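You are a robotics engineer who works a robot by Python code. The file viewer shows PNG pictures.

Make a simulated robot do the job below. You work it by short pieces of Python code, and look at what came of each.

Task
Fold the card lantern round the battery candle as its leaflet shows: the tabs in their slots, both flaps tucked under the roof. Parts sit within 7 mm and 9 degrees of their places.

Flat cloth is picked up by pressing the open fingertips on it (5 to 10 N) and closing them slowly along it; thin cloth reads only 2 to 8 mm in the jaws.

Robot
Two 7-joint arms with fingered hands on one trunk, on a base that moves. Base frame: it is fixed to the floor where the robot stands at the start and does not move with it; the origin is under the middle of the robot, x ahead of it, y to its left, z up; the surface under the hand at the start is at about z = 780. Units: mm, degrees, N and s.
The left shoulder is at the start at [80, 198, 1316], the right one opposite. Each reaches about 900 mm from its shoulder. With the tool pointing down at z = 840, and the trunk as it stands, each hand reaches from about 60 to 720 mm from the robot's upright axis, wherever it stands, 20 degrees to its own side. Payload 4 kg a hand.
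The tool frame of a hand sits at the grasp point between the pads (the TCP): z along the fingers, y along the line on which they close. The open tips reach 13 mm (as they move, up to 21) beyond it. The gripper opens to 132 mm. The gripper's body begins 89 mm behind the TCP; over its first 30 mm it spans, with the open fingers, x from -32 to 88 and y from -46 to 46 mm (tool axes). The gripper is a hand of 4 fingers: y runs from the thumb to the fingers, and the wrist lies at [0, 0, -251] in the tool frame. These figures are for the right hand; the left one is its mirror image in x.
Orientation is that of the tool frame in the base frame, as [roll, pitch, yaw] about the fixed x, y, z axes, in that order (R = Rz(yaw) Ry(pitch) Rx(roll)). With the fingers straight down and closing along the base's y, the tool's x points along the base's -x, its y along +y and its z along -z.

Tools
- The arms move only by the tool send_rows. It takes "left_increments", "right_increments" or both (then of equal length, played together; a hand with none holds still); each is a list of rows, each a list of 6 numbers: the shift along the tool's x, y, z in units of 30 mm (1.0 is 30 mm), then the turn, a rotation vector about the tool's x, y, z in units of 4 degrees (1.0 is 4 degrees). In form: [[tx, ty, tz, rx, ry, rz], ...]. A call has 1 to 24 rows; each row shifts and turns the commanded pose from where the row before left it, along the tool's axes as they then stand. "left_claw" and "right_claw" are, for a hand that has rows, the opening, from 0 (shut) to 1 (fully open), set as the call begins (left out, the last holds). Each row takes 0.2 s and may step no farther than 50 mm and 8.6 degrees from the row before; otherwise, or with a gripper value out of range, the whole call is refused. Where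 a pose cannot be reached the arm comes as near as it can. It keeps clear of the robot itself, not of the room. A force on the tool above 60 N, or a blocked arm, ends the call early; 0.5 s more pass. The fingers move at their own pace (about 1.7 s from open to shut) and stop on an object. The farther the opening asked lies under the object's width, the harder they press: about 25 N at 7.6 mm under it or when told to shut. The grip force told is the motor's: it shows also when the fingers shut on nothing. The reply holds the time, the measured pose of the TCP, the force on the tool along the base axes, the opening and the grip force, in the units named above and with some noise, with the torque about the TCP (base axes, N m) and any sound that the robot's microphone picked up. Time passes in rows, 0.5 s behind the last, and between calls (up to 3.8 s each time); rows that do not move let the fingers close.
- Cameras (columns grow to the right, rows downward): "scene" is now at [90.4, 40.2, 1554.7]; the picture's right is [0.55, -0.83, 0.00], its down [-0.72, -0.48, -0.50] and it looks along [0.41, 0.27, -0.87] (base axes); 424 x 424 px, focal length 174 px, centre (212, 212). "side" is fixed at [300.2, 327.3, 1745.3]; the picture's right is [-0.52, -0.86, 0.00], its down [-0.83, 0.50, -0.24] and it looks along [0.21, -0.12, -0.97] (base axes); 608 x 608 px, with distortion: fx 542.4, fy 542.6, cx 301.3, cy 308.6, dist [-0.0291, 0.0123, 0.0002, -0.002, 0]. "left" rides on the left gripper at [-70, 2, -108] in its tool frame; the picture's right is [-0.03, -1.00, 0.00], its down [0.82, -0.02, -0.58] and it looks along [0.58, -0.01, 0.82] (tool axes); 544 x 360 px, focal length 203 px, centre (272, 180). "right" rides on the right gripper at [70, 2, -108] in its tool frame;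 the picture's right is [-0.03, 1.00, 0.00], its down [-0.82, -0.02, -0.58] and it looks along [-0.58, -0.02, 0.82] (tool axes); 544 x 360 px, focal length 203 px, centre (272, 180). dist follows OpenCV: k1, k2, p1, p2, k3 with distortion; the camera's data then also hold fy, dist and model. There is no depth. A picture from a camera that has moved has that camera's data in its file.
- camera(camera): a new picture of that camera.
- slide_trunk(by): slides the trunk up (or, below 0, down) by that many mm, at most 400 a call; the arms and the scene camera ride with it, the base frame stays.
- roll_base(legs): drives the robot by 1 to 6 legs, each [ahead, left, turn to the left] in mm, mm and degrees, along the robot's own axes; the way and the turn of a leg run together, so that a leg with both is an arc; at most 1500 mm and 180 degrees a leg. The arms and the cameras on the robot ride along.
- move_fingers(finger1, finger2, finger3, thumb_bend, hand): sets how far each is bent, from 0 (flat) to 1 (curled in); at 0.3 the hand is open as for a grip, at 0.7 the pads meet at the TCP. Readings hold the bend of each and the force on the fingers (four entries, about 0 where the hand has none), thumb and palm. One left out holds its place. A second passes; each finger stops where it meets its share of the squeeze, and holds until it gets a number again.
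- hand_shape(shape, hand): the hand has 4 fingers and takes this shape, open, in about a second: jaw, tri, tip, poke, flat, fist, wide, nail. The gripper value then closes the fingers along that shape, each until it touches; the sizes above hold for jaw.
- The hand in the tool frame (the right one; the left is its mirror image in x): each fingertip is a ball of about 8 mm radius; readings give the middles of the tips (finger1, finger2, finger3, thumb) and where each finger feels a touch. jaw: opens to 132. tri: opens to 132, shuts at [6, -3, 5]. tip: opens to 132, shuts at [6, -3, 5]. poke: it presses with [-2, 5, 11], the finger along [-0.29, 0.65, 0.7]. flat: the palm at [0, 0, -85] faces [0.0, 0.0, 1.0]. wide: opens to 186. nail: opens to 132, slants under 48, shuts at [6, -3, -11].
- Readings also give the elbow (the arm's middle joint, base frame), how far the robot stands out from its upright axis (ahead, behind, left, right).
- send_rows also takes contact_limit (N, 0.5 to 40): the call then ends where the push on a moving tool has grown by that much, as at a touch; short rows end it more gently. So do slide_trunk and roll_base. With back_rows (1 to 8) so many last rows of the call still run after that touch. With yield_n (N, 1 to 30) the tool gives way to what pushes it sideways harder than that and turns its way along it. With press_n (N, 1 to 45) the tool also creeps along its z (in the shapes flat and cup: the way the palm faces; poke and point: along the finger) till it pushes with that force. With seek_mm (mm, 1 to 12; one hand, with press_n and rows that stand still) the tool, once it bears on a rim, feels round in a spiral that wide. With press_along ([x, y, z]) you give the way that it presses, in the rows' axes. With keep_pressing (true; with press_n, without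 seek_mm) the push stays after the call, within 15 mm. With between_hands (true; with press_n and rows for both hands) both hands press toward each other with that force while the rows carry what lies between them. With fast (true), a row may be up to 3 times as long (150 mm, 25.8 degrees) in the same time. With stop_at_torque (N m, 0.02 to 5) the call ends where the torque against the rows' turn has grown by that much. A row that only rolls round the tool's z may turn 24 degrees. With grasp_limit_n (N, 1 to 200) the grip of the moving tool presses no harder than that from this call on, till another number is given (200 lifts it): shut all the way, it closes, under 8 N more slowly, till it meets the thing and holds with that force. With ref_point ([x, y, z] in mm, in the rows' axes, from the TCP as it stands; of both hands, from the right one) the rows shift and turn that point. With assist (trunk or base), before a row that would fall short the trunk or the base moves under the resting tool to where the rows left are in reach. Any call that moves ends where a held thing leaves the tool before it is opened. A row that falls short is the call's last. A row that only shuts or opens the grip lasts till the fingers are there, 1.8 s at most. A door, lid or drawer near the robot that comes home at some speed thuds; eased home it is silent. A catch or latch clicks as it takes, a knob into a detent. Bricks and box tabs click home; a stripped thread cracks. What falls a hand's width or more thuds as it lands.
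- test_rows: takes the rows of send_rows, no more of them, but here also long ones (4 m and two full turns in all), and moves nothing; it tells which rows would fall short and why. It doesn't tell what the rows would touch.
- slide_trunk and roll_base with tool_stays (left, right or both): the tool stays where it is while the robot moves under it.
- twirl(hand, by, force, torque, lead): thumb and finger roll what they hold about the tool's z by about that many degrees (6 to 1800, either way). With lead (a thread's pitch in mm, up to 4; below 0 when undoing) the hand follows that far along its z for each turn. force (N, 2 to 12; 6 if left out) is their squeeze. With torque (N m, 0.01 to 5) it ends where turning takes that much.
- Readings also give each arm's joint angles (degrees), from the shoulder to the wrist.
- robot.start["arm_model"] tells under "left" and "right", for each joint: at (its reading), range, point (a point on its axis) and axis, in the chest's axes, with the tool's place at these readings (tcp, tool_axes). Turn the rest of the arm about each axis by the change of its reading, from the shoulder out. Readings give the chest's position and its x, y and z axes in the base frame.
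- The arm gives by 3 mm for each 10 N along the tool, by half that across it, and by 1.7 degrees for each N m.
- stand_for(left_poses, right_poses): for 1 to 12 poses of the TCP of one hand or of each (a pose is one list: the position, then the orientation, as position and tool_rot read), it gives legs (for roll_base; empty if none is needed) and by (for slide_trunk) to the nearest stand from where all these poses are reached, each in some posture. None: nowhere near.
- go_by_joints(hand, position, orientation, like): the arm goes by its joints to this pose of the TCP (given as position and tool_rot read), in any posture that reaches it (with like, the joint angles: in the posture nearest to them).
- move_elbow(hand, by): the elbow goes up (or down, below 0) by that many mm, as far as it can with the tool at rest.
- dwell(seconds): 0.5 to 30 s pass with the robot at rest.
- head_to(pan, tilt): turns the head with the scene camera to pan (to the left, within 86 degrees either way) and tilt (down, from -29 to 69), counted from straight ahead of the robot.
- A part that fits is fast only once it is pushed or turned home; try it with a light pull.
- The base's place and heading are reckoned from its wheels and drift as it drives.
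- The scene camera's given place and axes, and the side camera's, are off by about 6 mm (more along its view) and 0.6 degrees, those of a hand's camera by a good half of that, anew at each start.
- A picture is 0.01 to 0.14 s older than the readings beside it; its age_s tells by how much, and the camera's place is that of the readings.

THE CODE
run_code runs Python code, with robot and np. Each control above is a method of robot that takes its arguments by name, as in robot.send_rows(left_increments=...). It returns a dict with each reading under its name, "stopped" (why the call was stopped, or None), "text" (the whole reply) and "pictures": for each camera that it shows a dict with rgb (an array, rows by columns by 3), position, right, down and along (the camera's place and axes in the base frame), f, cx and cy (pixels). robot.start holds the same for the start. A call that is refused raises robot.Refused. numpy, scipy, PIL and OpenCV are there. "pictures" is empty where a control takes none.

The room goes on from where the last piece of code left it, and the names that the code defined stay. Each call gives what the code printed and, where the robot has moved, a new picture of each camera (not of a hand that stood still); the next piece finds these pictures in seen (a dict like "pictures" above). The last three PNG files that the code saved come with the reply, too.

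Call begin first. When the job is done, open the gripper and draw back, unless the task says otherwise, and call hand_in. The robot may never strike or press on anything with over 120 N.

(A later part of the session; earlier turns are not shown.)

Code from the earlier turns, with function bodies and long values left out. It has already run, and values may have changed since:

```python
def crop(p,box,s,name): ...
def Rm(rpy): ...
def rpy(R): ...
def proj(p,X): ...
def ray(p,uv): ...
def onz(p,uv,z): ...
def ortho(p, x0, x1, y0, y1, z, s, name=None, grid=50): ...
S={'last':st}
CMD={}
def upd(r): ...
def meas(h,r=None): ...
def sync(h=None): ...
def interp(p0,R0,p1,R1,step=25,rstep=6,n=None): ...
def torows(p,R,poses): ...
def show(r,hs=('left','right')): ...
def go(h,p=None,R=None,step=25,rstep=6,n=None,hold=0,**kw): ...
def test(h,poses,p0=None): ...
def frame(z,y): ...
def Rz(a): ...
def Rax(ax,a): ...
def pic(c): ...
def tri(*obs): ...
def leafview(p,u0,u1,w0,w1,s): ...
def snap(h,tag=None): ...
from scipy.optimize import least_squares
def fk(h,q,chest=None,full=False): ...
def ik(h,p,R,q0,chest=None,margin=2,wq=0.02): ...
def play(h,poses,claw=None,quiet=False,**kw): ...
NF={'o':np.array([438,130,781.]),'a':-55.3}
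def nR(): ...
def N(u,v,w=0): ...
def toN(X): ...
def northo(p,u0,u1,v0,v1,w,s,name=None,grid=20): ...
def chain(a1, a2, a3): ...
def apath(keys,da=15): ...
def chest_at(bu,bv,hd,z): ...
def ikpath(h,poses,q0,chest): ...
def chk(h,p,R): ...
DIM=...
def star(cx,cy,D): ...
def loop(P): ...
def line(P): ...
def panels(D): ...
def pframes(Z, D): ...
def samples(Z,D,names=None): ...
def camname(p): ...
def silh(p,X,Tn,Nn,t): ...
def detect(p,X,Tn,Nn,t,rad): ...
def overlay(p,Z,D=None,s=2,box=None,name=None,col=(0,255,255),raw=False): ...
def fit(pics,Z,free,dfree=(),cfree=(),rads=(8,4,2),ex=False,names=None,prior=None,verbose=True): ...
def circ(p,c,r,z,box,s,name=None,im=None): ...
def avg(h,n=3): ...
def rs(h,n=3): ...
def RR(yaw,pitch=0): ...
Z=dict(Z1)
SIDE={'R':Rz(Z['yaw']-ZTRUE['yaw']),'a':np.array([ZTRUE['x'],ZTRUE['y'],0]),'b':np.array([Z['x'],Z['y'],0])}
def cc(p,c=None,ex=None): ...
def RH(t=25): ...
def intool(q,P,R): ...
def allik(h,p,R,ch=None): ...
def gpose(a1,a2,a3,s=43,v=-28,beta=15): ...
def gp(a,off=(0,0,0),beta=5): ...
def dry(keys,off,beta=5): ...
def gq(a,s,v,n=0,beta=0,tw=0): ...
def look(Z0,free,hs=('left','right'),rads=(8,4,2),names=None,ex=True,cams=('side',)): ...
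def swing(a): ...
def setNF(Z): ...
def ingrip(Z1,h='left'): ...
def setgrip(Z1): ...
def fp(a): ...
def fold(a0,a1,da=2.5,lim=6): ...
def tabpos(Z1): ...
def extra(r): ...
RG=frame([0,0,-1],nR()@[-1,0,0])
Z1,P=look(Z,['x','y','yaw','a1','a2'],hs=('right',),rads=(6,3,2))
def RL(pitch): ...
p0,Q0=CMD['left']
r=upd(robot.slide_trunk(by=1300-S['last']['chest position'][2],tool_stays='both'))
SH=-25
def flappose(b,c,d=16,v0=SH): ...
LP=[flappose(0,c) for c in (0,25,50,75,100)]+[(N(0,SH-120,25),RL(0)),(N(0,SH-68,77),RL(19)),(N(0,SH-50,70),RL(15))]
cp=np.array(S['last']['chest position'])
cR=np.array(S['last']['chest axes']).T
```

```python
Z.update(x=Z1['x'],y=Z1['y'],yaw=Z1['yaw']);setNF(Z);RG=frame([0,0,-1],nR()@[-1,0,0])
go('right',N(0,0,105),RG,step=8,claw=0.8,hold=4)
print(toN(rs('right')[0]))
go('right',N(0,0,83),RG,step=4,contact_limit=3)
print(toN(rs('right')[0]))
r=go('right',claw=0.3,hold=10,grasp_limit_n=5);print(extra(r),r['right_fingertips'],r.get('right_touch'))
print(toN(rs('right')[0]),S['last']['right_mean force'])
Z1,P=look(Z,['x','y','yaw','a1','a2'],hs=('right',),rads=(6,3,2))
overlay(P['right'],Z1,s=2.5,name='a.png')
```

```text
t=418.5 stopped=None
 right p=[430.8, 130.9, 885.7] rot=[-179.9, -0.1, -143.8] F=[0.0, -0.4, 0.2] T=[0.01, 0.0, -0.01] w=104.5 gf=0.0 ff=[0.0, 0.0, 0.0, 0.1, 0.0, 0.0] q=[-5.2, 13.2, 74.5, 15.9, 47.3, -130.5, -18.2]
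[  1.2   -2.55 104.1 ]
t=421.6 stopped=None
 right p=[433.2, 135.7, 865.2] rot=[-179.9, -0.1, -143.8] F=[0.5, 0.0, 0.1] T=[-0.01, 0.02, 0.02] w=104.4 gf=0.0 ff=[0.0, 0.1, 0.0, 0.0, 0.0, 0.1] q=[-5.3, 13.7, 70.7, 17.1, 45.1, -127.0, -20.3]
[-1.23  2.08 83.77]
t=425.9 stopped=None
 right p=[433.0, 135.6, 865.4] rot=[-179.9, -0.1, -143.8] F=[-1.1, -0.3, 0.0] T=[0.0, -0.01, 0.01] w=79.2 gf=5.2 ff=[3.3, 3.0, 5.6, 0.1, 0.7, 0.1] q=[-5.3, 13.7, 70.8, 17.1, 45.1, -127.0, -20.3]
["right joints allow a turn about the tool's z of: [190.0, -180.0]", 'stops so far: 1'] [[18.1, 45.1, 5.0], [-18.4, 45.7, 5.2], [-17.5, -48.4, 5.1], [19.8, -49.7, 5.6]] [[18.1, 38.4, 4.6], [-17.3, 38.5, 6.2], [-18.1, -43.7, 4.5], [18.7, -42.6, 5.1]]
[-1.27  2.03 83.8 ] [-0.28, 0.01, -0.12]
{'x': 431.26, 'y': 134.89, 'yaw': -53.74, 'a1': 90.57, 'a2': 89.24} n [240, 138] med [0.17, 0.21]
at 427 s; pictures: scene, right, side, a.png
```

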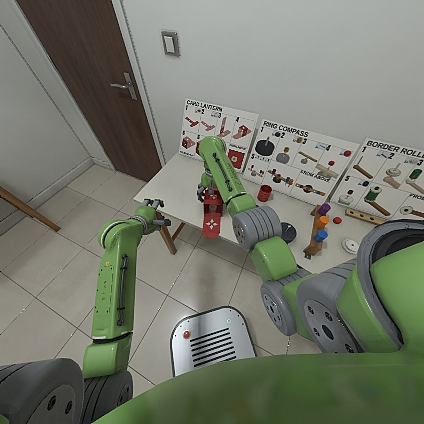

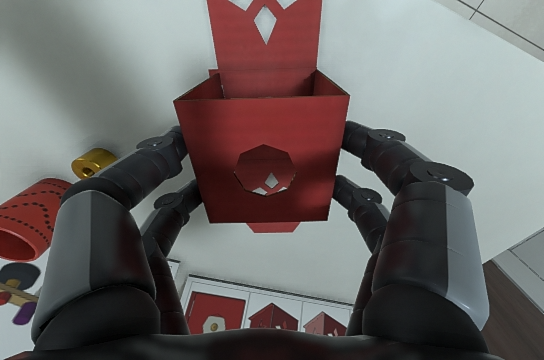

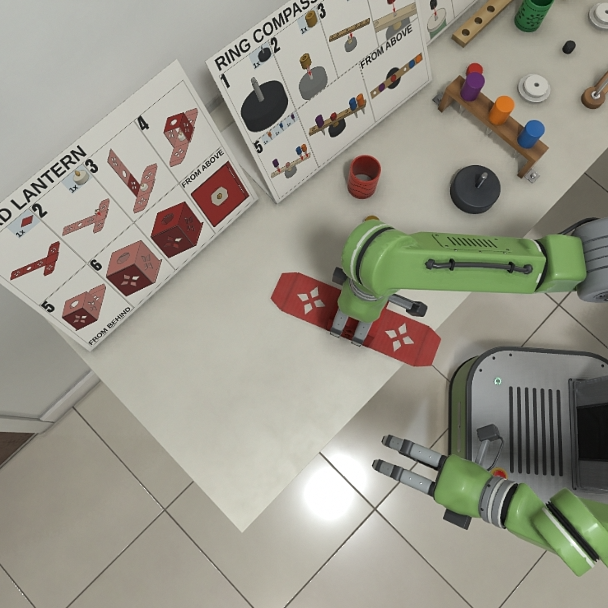

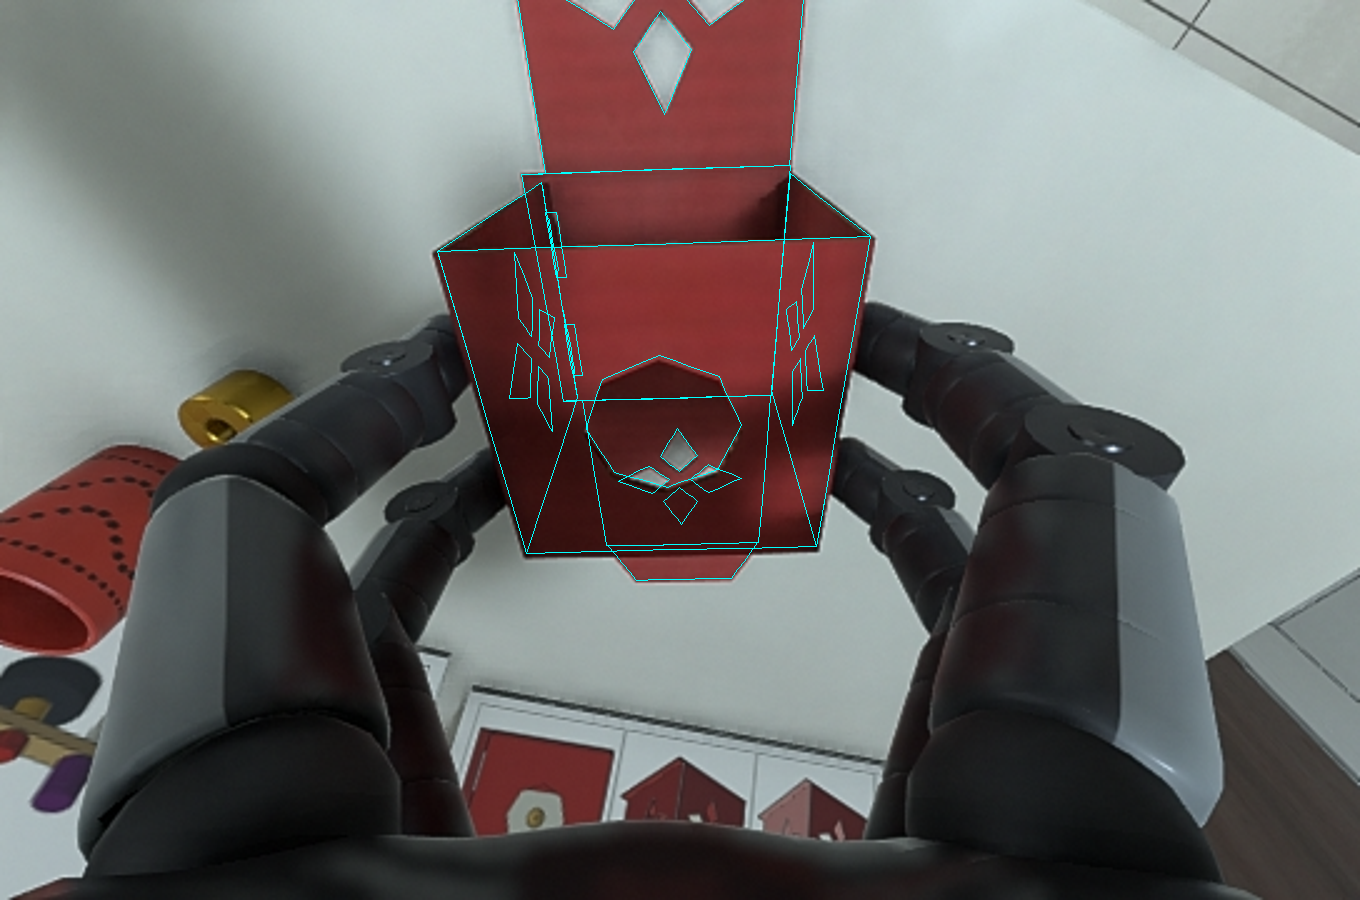

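```python
p0,Q0=CMD['right'];PG0=p0.copy();QG0=Q0.copy()
r=go('right',p0+[0,0,5],n=5,hold=2);print(extra(r))
r2=upd(robot.dwell(seconds=2));print(r2['right_position'],r2['right_mean force'])
Z2,P=look(dict(Z1,z=Z1['z']+4,bf=-2,bn=-2,rx=0,ry=0),['x','y','z','yaw','a1','a2','bf','bn','rx'],hs=('right',),rads=(6,3,2))
r=play('right',[(p0+[0,0,5],Rz(-a)@Q0) for a in np.arange(2.5,90.1,2.5)],contact_limit=4);print(extra(r))
Z3,P=look(dict(Z2,yaw=Z2['yaw']-90),['x','y','z','yaw','a1','a2','bf','bn','rx'],hs=('right',),rads=(6,3,2))
overlay(P['right'],Z3,s=2,name='a.png')
```

```text
t=428.9 stopped=None
 right p=[432.8, 135.6, 869.5] rot=[-179.9, -0.1, -143.8] F=[-0.2, -0.2, -0.5] T=[-0.04, -0.02, 0.01] w=79.2 gf=5.1 ff=[3.2, 3.2, 5.7, 0.0, 0.7, 0.0] q=[-5.3, 13.8, 71.5, 16.8, 45.5, -127.7, -19.9]
["right joints allow a turn about the tool's z of: [190.0, -180.0]", 'stops so far: 1']
[432.9, 135.6, 869.5] [0.03, -0.03, -0.13]
{'x': 432.36, 'y': 133.42, 'z': 787.76, 'yaw': -53.81, 'a1': 90.51, 'a2': 89.62, 'bf': 0.28, 'bn': -0.31, 'rx': -0.24} n [227, 134] med [0.19, 0.17]
t=439.1 stopped=None
 right p=[433.8, 135.8, 869.6] rot=[-180.0, -0.1, 126.5] F=[-1.2, 0.1, 0.4] T=[-0.01, 0.01, 0.04] w=79.2 gf=4.7 ff=[3.2, 3.2, 5.6, 0.0, 0.7, 0.0] q=[-5.2, 14.5, 75.5, 11.6, 45.0, -126.7, 69.1]
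["right joints allow a turn about the tool's z of: [100.0, -270.0]", 'stops so far: 1']
{'x': 430.65, 'y': 136.23, 'z': 787.73, 'yaw': -143.34, 'a1': 90.66, 'a2': 89.35, 'bf': 0.14, 'bn': 0.12, 'rx': -0.06} n [188, 123] med [0.21, 0.16]
at 439 s; pictures: scene, right, side, a.png
```

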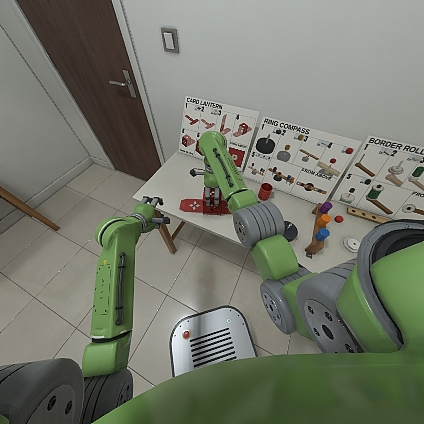

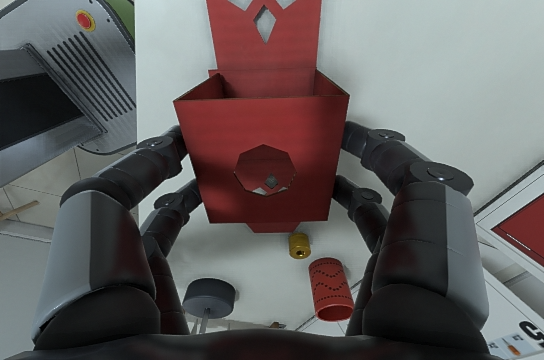

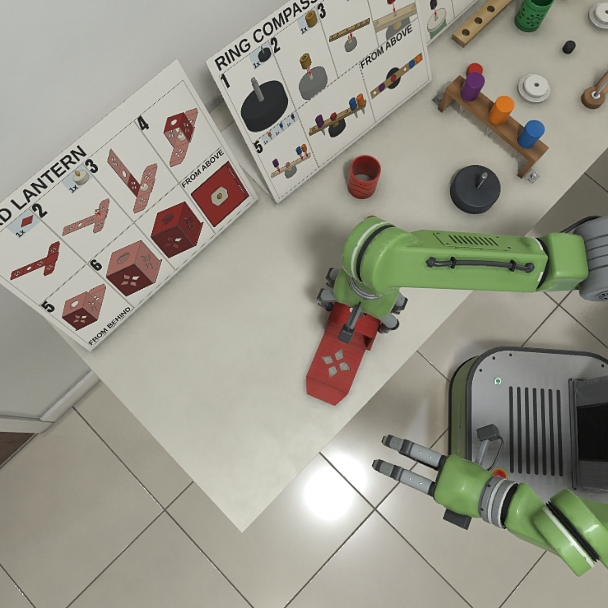

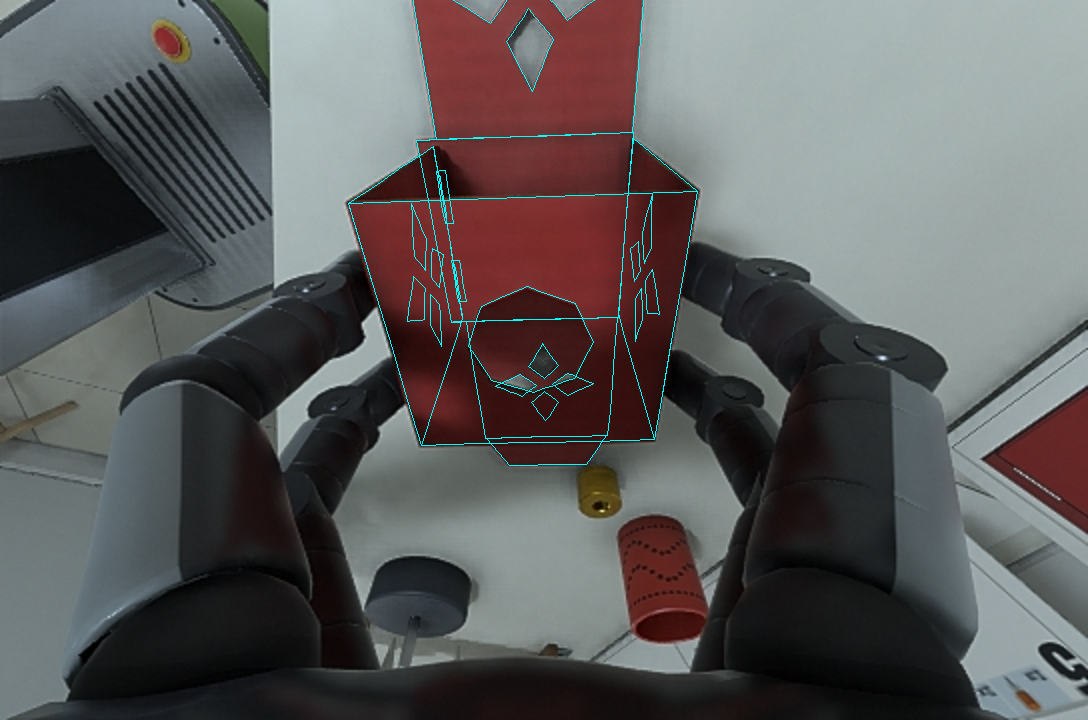

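```python
p1=p0+[0,0,5]
sh=nR()@np.array([0,SH,0])
r=play('right',[(p1+sh*(a-90)/90,Rz(-a)@Q0) for a in np.arange(92.5,180.1,2.5)],contact_limit=4);print(extra(r))
print(rs('right')[0],p0)
r=go('right',np.r_[CMD['right'][0][:2],p0[2]-0.3],n=6,hold=2,contact_limit=3);print(extra(r))
r2=upd(robot.dwell(seconds=2));print(r2['right_position'],r2['right_mean force'])
```

```text
t=447.3 stopped=None
 right p=[411.8, 119.9, 871.1] rot=[-180.0, 0.0, 36.4] F=[0.7, -0.9, -0.2] T=[0.04, 0.0, -0.01] w=79.2 gf=4.9 ff=[3.2, 3.0, 5.5, 0.1, 0.7, 0.0] q=[-6.4, 7.9, 89.2, 1.5, 42.1, -121.9, 157.5]
["right joints allow a turn about the tool's z of: [10.0, -360.0]", 'stops so far: 1']
[411.8  119.93 871.03] [433.03 135.6  865.4 ]
t=450.6 stopped=None
 right p=[412.3, 121.2, 864.9] rot=[179.9, 0.0, 36.5] F=[-0.1, -0.4, 1.4] T=[0.02, 0.0, -0.01] w=79.1 gf=5.0 ff=[3.2, 3.2, 5.4, 0.1, 0.6, 0.1] q=[-6.5, 8.1, 88.1, 1.7, 41.6, -121.1, 157.0]
["right joints allow a turn about the tool's z of: [10.0, -360.0]", 'stops so far: 1']
[412.2, 121.2, 864.8] [0.15, -0.2, 1.41]
at 453 s; pictures: scene, right, side
```

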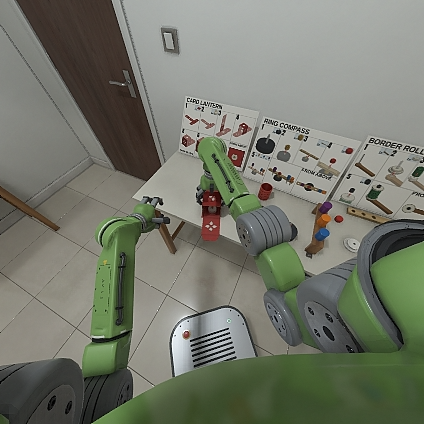

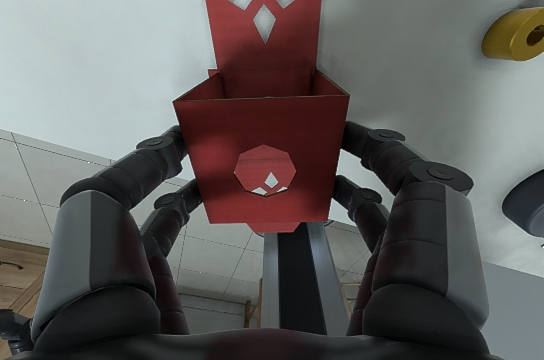

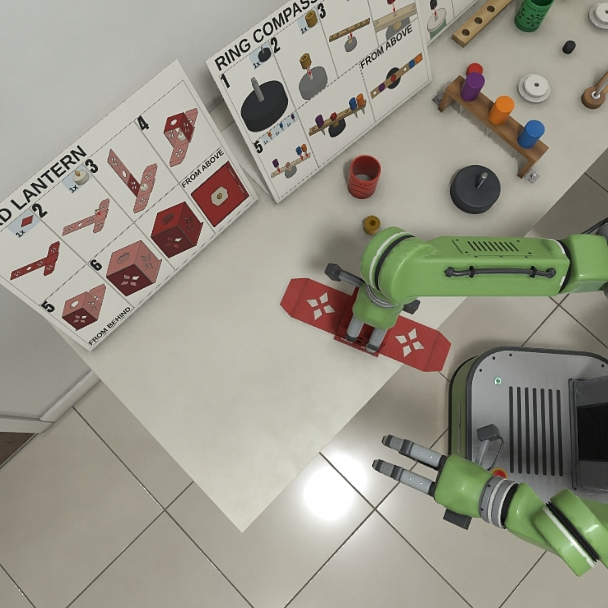

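```python
go('right',claw=0.85,hold=8)
go('right',CMD['right'][0]+[0,0,70],step=8)
Z4,P=look(dict(Z,x=411.5,y=120,yaw=Z['yaw']-180),['x','y','yaw','a1','a2'],hs=('right',),rads=(8,4,2))
Zs,_,_,_=fit([P['side']],Z4,['x','y','yaw'],rads=(3,2))
go('right',N(150,30,190),Rz(-40)@CMD['right'][1] if False else Rz(60)@CMD['right'][1],step=15,rstep=5)
go('left',N(-170,-110,130),step=15)
d=Rz(-55.7)@nR()@np.array([-40,-60,0.]);print(d)
r=upd(robot.roll_base(legs=[[float(d[0]),float(d[1]),0]]));show(r);print(r['robot x, y, heading'])
rs('left');rs('right')
```

```text
t=455.8 stopped=None
 right p=[412.7, 120.2, 865.5] rot=[179.9, 0.1, 36.5] F=[0.0, 0.7, -0.7] T=[-0.01, 0.0, 0.01] w=112.4 gf=0.2 ff=[0.1, 0.0, 0.0, 0.1, 0.0, 0.0] q=[-6.5, 7.9, 88.2, 1.8, 41.5, -121.0, 156.9]
t=458.1 stopped=None
 right p=[412.4, 119.7, 933.0] rot=[179.9, 0.1, 36.5] F=[0.1, -0.1, 0.4] T=[-0.01, 0.01, 0.0] w=112.4 gf=0.0 ff=[0.1, 0.1, 0.0, 0.0, 0.0, 0.0] q=[-6.4, 10.4, 87.4, 11.1, 53.8, -139.7, 169.1]
{'x': 413.81, 'y': 124.09, 'yaw': -233.31, 'a1': 90.89, 'a2': 84.79} n [324, 152] med [0.18, 0.19]
{'x': 413.81, 'y': 123.22, 'yaw': -233.35} n [327] med [0.19]
t=461.2 stopped=None
 right p=[546.0, 28.4, 969.5] rot=[-180.0, 0.1, 96.6] F=[-0.1, 0.0, -0.3] T=[0.02, -0.01, 0.0] w=112.4 gf=0.1 ff=[0.0, 0.0, 0.1, 0.0, 0.0, 0.0] q=[12.1, 15.6, 79.5, 19.4, 64.0, -152.6, 100.8]
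t=462.4 stopped=None
 left p=[243.3, 204.7, 913.5] rot=[129.8, 0.0, 126.0] F=[-0.9, 0.5, 0.1] T=[-0.01, -0.01, 0.03] w=33.2 gf=0.1 ff=[0.0, 0.0, 0.0, 0.1, 0.0, 0.0] q=[-17.2, -54.3, 91.8, 71.7, 21.0, -69.3, 16.7]
[-43.24  57.71   0.  ]
t=464.1 stopped=None
 left p=[169.1, 200.5, 912.1] rot=[129.7, 0.1, 126.2] F=[0.1, 0.6, -0.1] T=[-0.01, 0.0, -0.01] w=33.2 gf=0.1 ff=[0.0, 0.0, 0.0, 0.1, 0.0, 0.0] q=[-17.2, -54.1, 91.8, 71.5, 21.1, -69.2, 16.6]
 right p=[472.2, 26.8, 969.6] rot=[180.0, -0.2, 96.5] F=[0.3, -0.7, 0.0] T=[-0.02, 0.02, 0.01] w=112.4 gf=0.0 ff=[0.0, 0.0, 0.1, 0.0, 0.0, 0.1] q=[12.1, 18.1, 83.5, 13.2, 64.1, -152.6, 101.1]
[-100.0, -273.4, 55.6]
at 467 s; pictures: scene, right, left, side
```

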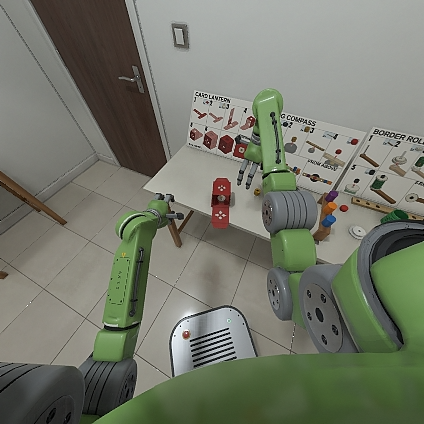

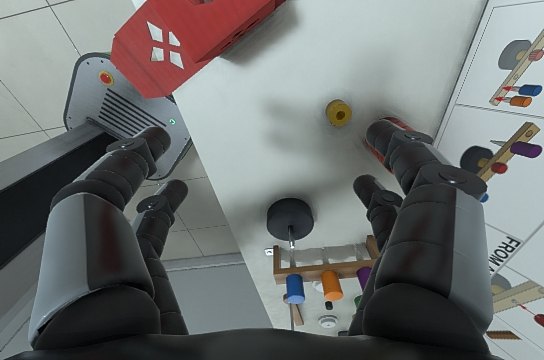

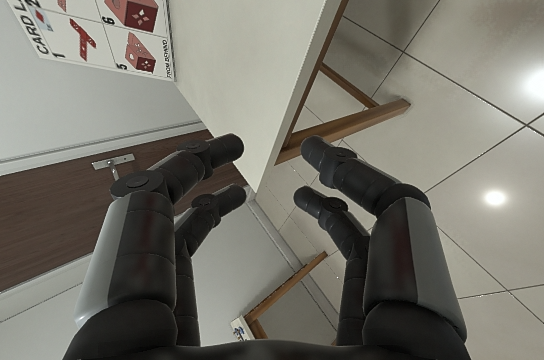

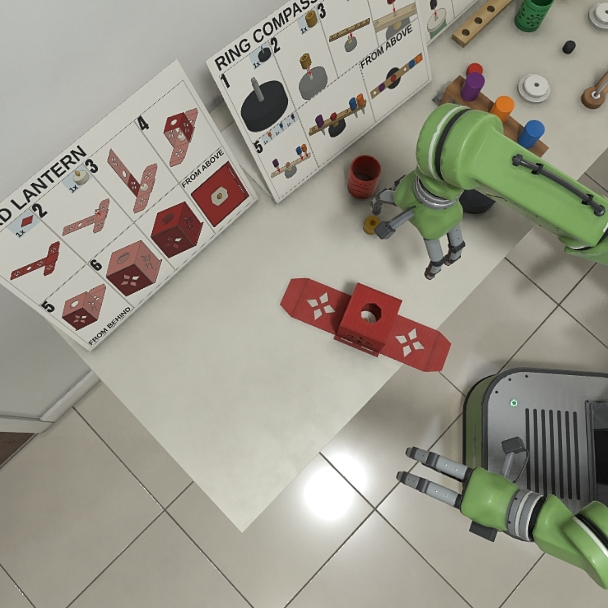

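```python
Z=dict(Z,x=413.8,y=123.5,yaw=-233.3,a1=90.5,a2=89.4,a3=90.5);ZS_OLD=dict(Zs)
def setW(Z,flip): NF['o']=np.array([Z['x'],Z['y'],Z['z']]);NF['a']=Z['yaw']+(180 if flip else 0)
setW(Z,True)
go('right',N(190,20,200),step=15)
go('left',N(-40,-130,110),RL(35),step=15,claw=1.0)
rs('left');pa=snap('left')
go('left',N(-60,-110,60),Rz(-15)@RL(15),step=15)
rs('left');pb=snap('left')
Z1,_,_,E=fit([pa,pb],Z,['x','y','z','yaw','a1','a2'],rads=(10,5,2),ex=True);print(E)
overlay(pa,Z1,s=2.3,name='a.png');overlay(pb,Z1,s=2.3,name='b.png')
```

```text
t=469.4 stopped=None
 right p=[539.7, -15.0, 982.7] rot=[180.0, -0.3, 96.5] F=[-0.7, 0.2, 0.0] T=[-0.01, 0.01, 0.03] w=112.4 gf=0.1 ff=[0.1, 0.0, 0.1, 0.0, 0.1, 0.0] q=[20.4, 26.8, 74.9, 12.7, 63.1, -151.4, 91.8]
t=472.3 stopped=None
 left p=[287.6, 76.8, 893.6] rot=[125.2, -0.2, 126.6] F=[-0.6, 1.1, 0.0] T=[0.01, 0.01, -0.01] w=132.1 gf=0.0 ff=[0.1, 0.0, 0.0, 0.0, 0.0, 0.1] q=[-47.2, -39.4, 84.1, 59.5, -10.0, -65.7, 51.4]
t=475.9 stopped=None
 left p=[287.4, 107.4, 840.5] rot=[105.0, 0.1, 112.0] F=[0.8, -0.6, 0.3] T=[0.0, 0.03, -0.01] w=131.1 gf=0.1 ff=[0.1, 0.0, 0.0, 0.1, 0.2, 0.0] q=[-33.7, -41.8, 70.8, 55.2, 2.1, -10.6, 3.4]
{'x': 411.75, 'y': 123.52, 'z': 782.57, 'yaw': -233.18, 'a1': 89.95, 'a2': 89.94} n [299, 51] med [0.23, 1.19]
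[[-0.06  0.29  0.6   0.08 -0.02  0.04]
 [ 0.06 -0.29 -0.6  -0.06  0.06 -0.04]]
at 478 s; pictures: scene, right, left, side, a.png, b.png
```

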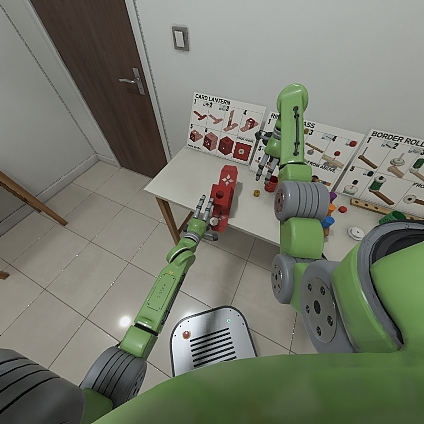

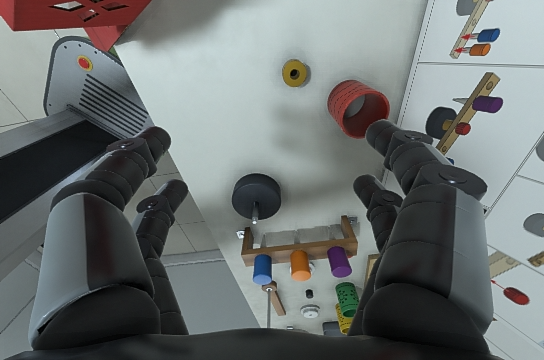

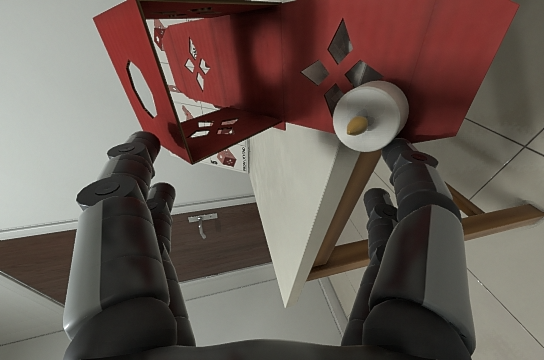

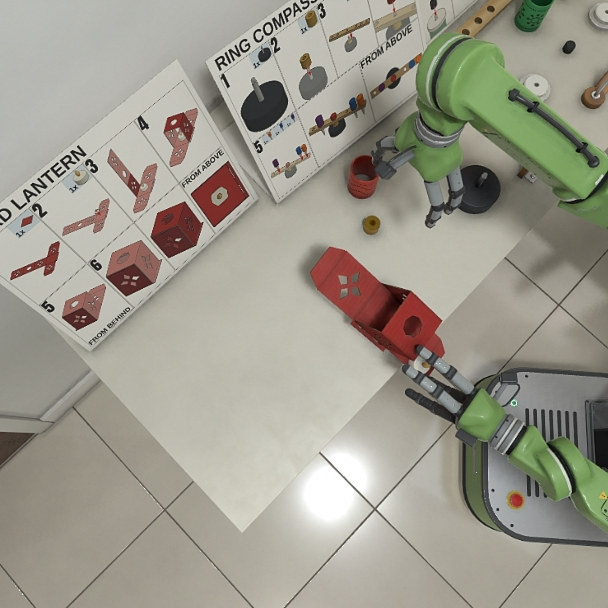

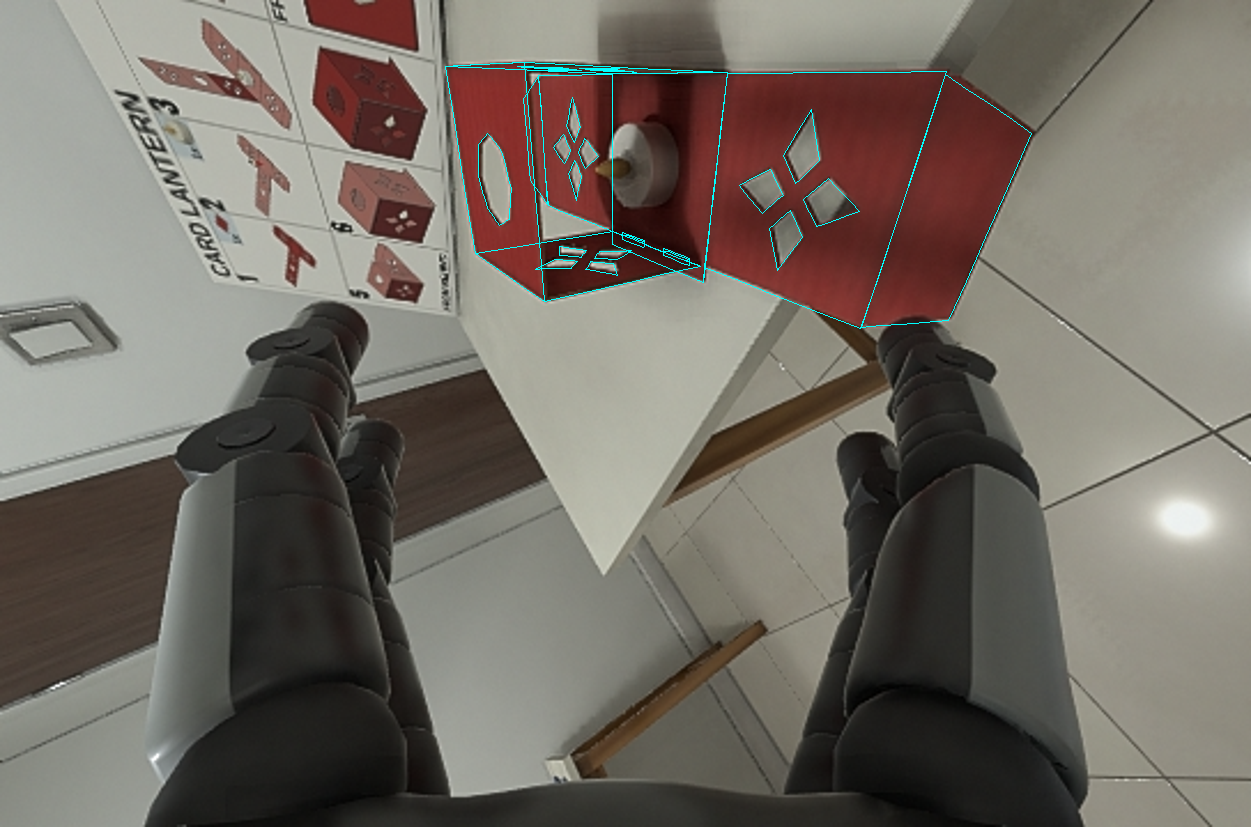

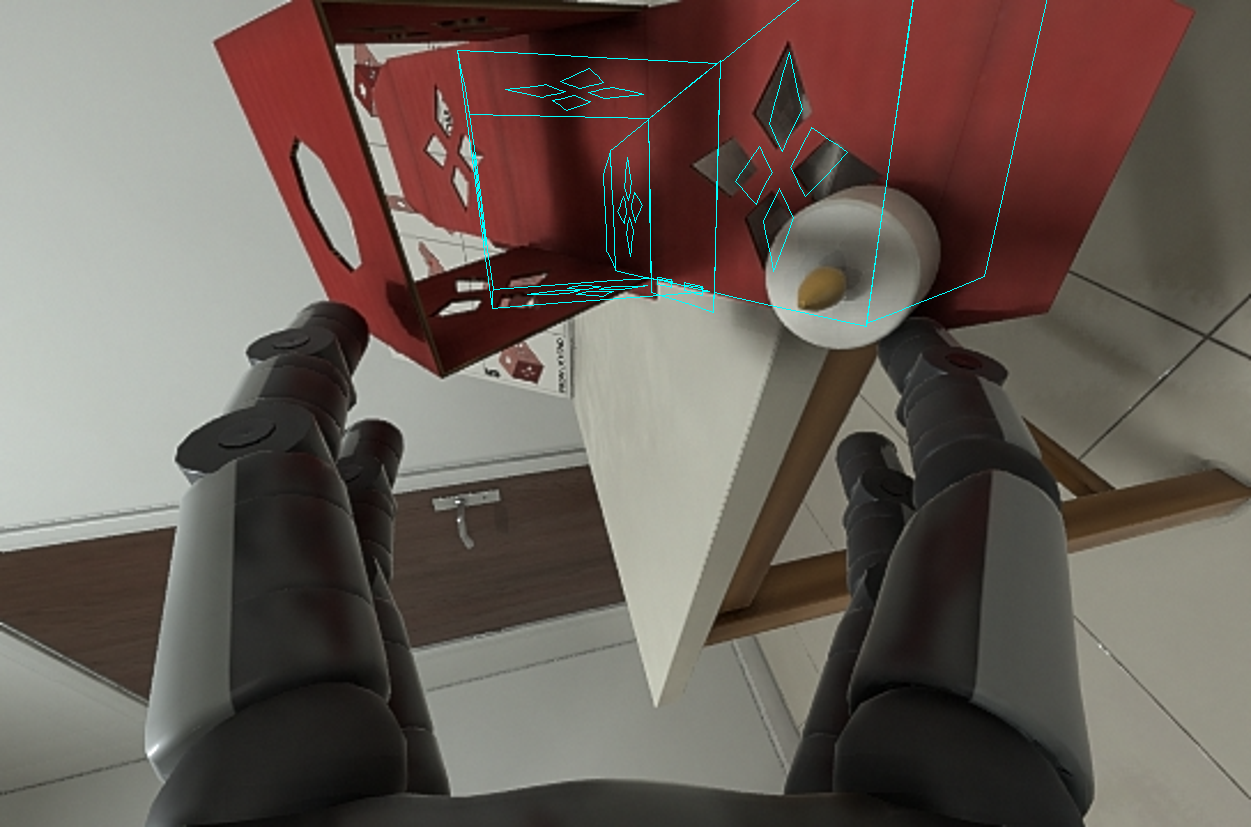

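```python
ZPRE=dict(Z1)
P={c:pic(c) for c in ('side','left','right','scene')};P['left']['hand']='left';P['right']['hand']='right'
print(S['last']['text'])
crop(P['side'],(290,220,510,450),5,'a.png');crop(P['scene'],(175,150,265,250),10,'b.png');crop(P['left'],(250,0,544,200),4,'c.png')
print(np.abs(P['left']['rgb'].astype(int)-pb['rgb']).mean())
```

```text
clock: 478.0
left_position: [287.5, 107.1, 840.7]
left_tool_rot: [105.0, 0.1, 112.0]
left_force: [-1.3, -0.5, 1.0]
left_mean force: [0.01, 0.08, -0.08]
left_torque: [0.03, 0.03, -0.02]
left_gripper_width: 131.1
left_finger_force: 0.0
left_shape: jaw
left_bend: [0.3, 0.3, 0.3, 0.3]
left_finger forces: [0.2, 0.0, 0.0, 0.1, 0.3, 0.1]
left_fingertips: [[-17.1, 73.7, 5.8], [17.7, 73.5, 5.6], [18.0, -74.4, 5.6], [-19.4, -74.4, 4.5]]
left_joint angles: [-33.8, -41.8, 70.8, 55.3, 1.9, -10.6, 3.7]
left_elbow: [-216.3, -98.4, 971.7]
right_position: [539.7, -15.0, 982.5]
right_tool_rot: [180.0, -0.3, 96.5]
right_force: [0.2, -0.3, 0.0]
right_mean force: [-0.03, -0.35, 0.06]
right_torque: [0.01, -0.05, 0.0]
right_gripper_width: 112.4
right_finger_force: 0.0
right_shape: jaw
right_bend: [0.36, 0.36, 0.36, 0.36]
right_finger forces: [0.0, 0.0, 0.0, 0.0, 0.0, 0.0]
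right_fingertips: [[18.1, 64.0, 6.0], [-17.5, 63.8, 6.3], [-18.5, -64.1, 4.7], [19.0, -63.5, 3.9]]
right_joint angles: [20.4, 26.2, 74.4, 13.5, 62.7, -150.9, 91.3]
right_elbow: [295.6, -188.3, 1143.5]
trunk travel left (down, up): [-640.0, 200.0]
robot x, y, heading: [-99.7, -273.4, 55.6]
stands out: [655.0, 275.0, 340.0, 458.0]
chest position: [-98.4, -272.8, 1227.1]
chest axes: [[0.565, 0.8251, -0.002], [-0.8251, 0.565, 0.0008], [0.0018, 0.0012, 1.0]]
head pan, tilt: [-15.1, 55.1]
stops so far: 1
2.42219158496732
at 478 s; pictures: a.png, b.png, c.png
```

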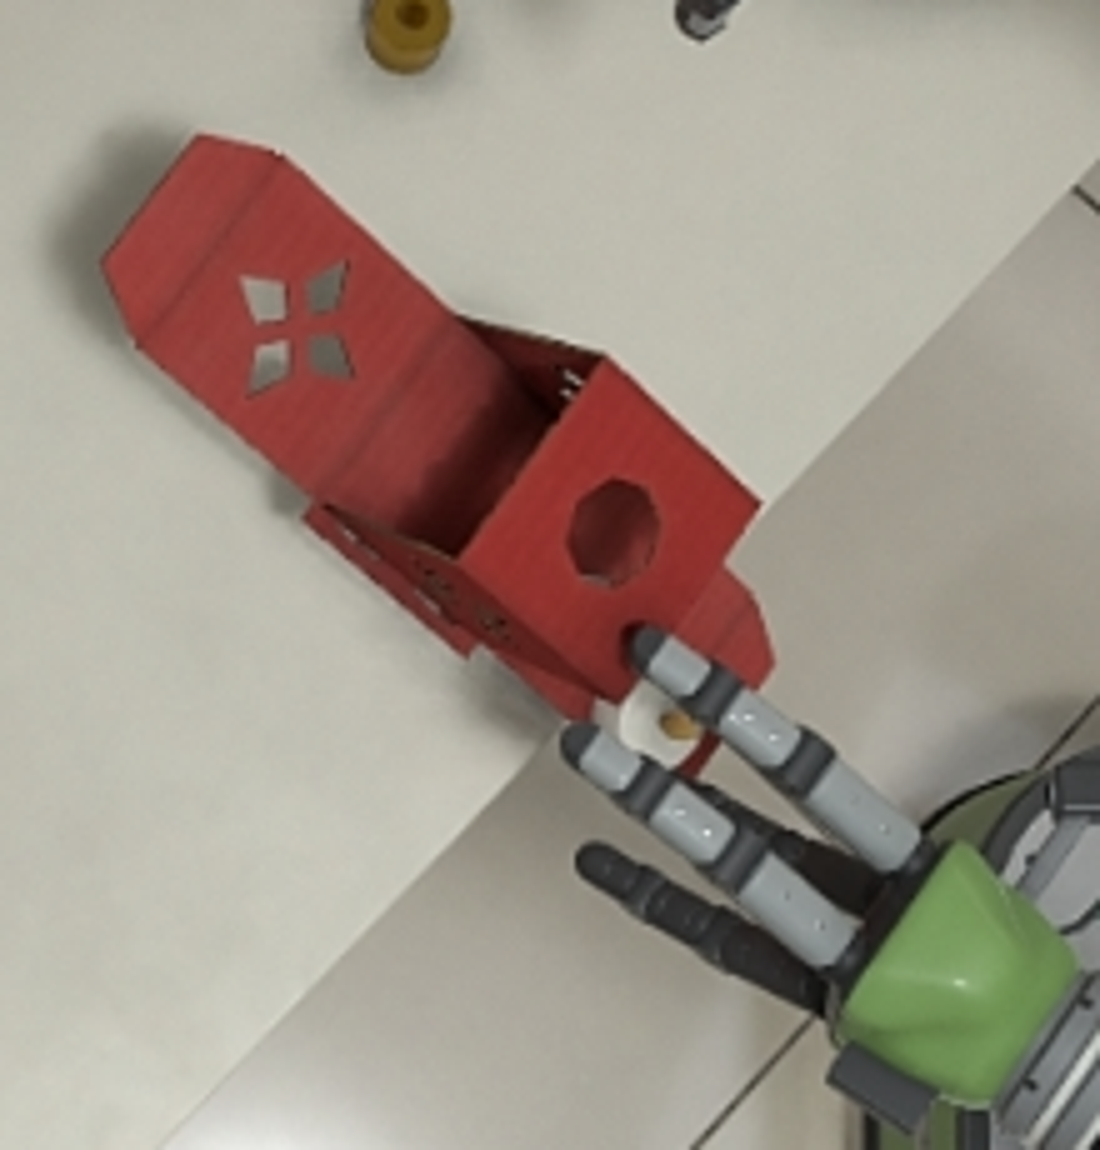

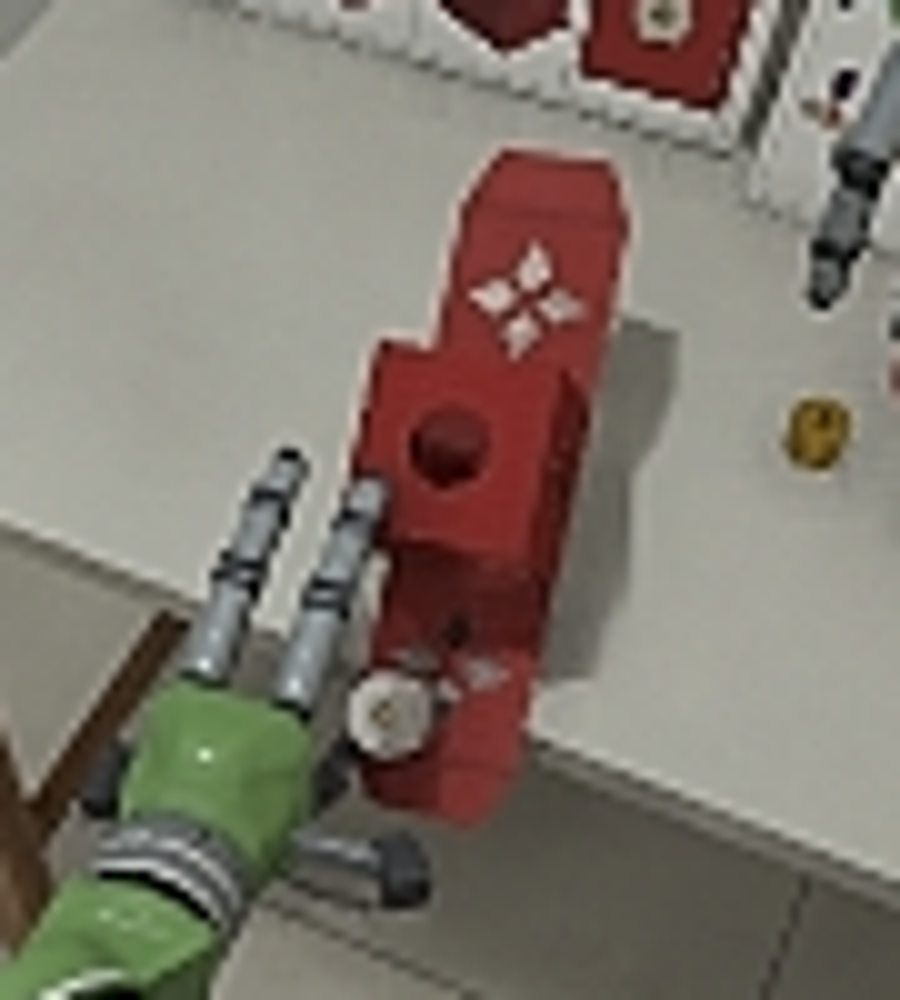

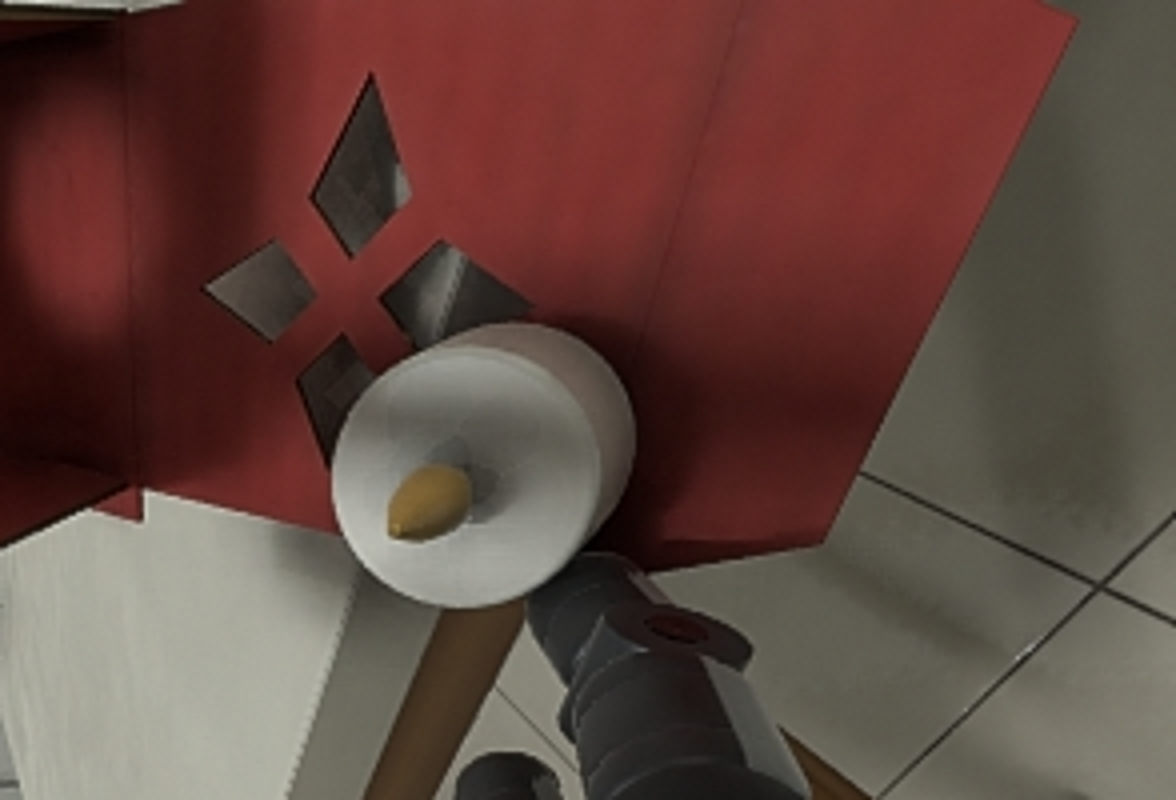

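```python
# re-register the side camera to the present odometry frame with the view taken before the mishap
print(Zs, ZPRE)
dR=Rz(ZPRE['yaw']-Zs['yaw']);a_=np.array([Zs['x'],Zs['y'],0]);b_=np.array([ZPRE['x'],ZPRE['y'],0])
SIDE['b']=dR@(SIDE['b']-a_)+b_;SIDE['R']=dR@SIDE['R']
W_,H_,hw=DIM['W'],DIM['H'],DIM['hw']
def pt(Z,panel,x,y): o,R=pframes(Z,DIM)[panel];return o+R[:,:2]@np.array([x,y])
def sp_(x,y): return np.array([290+x/5,220+y/5])
obs=[('side',('nearflap',DIM['fl'],DIM['ft']),sp_(100,263)),('side',('nearflap',DIM['fl'],-DIM['ft']),sp_(198,134)),
('side',('floor',DIM['lip'],-DIM['fv']),sp_(302,517)),('side',('floor',DIM['lip'],DIM['fv']),sp_(468,659)),
('side',('roof',0,hw),sp_(607,356)),('side',('roof',0,-hw),sp_(762,502)),('side',('roof',W_,hw),sp_(457,560)),
('left',('farflap',DIM['fl'],-DIM['ft']),(250+825/4,543/4)),('left',('farflap',DIM['fl'],DIM['ft']),(250+1078/4,18/4)),('left',('floor',DIM['lip'],DIM['fv']),(250+143/4,523/4)),('left',('roof',W_,-hw),(442/2.3,377/2.3)),('left',('roof',0,hw),(214/2.3,41/2.3))]
keys=['x','y','z','yaw','rx','ry']
def f(x):
    Zt=dict(Z,**dict(zip(keys,x)));return np.concatenate([proj(cc(P[c]),pt(Zt,*a))-uv for c,a,uv in obs])
s=least_squares(f,[380,90,800,-255,-25,0],loss='soft_l1');print(s.x,f(s.x).round(1))
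Zt=dict(Z,**dict(zip(keys,s.x)))
Zt,_,_,E=fit([P['side'],P['left'],P['right']],Zt,keys+['bf','bn','cf','a1','a2'],rads=(5,3,2),ex=True)
overlay(P['left'],Zt,s=2.3,name='a.png');overlay(P['side'],Zt,s=5,box=(290,220,510,450),name='b.png')
```

```text
{'x': np.float64(413.8126469485031), 'y': np.float64(123.22199423396839), 'z': 781.6, 'yaw': np.float64(-233.35332620358548), 'a1': np.float64(90.89054311229489), 'a2': np.float64(84.78701286763433), 'a3': 90.0, 'bf': 0.0, 'cf': 0.0, 'bn': 0.0, 'cn': 0.0} {'x': np.float64(411.7512474931185), 'y': np.float64(123.51545358315921), 'z': np.float64(782.5697443372603), 'yaw': np.float64(-233.17601328455635), 'a1': np.float64(89.95363505253428), 'a2': np.float64(89.9397990341684), 'a3': 90.5, 'bf': 0.0, 'cf': 0.0, 'bn': 0.0, 'cn': 0.0}
[ 400.82   99.92  836.74 -246.84  -32.32    5.11] [ 0.6  0.2  0.5 -0.   0.4  0.9 -0.1  0.3  0.2 -0.   0.3  0.5  0.3  0.9 -1.8  1.8 -0.1 -1.2 -0.7 -0.3  0.7 -0.2  0.8 -0.1]
{'x': 400.72, 'y': 100.71, 'z': 836.65, 'yaw': -247.26, 'rx': -31.91, 'ry': 5.71, 'bf': -3.39, 'bn': 0.48, 'cf': 4.65, 'a1': 89.89, 'a2': 89.93} n [210, 239, 48] med [0.2, 0.22, 0.43]
at 478 s; pictures: a.png, b.png
```

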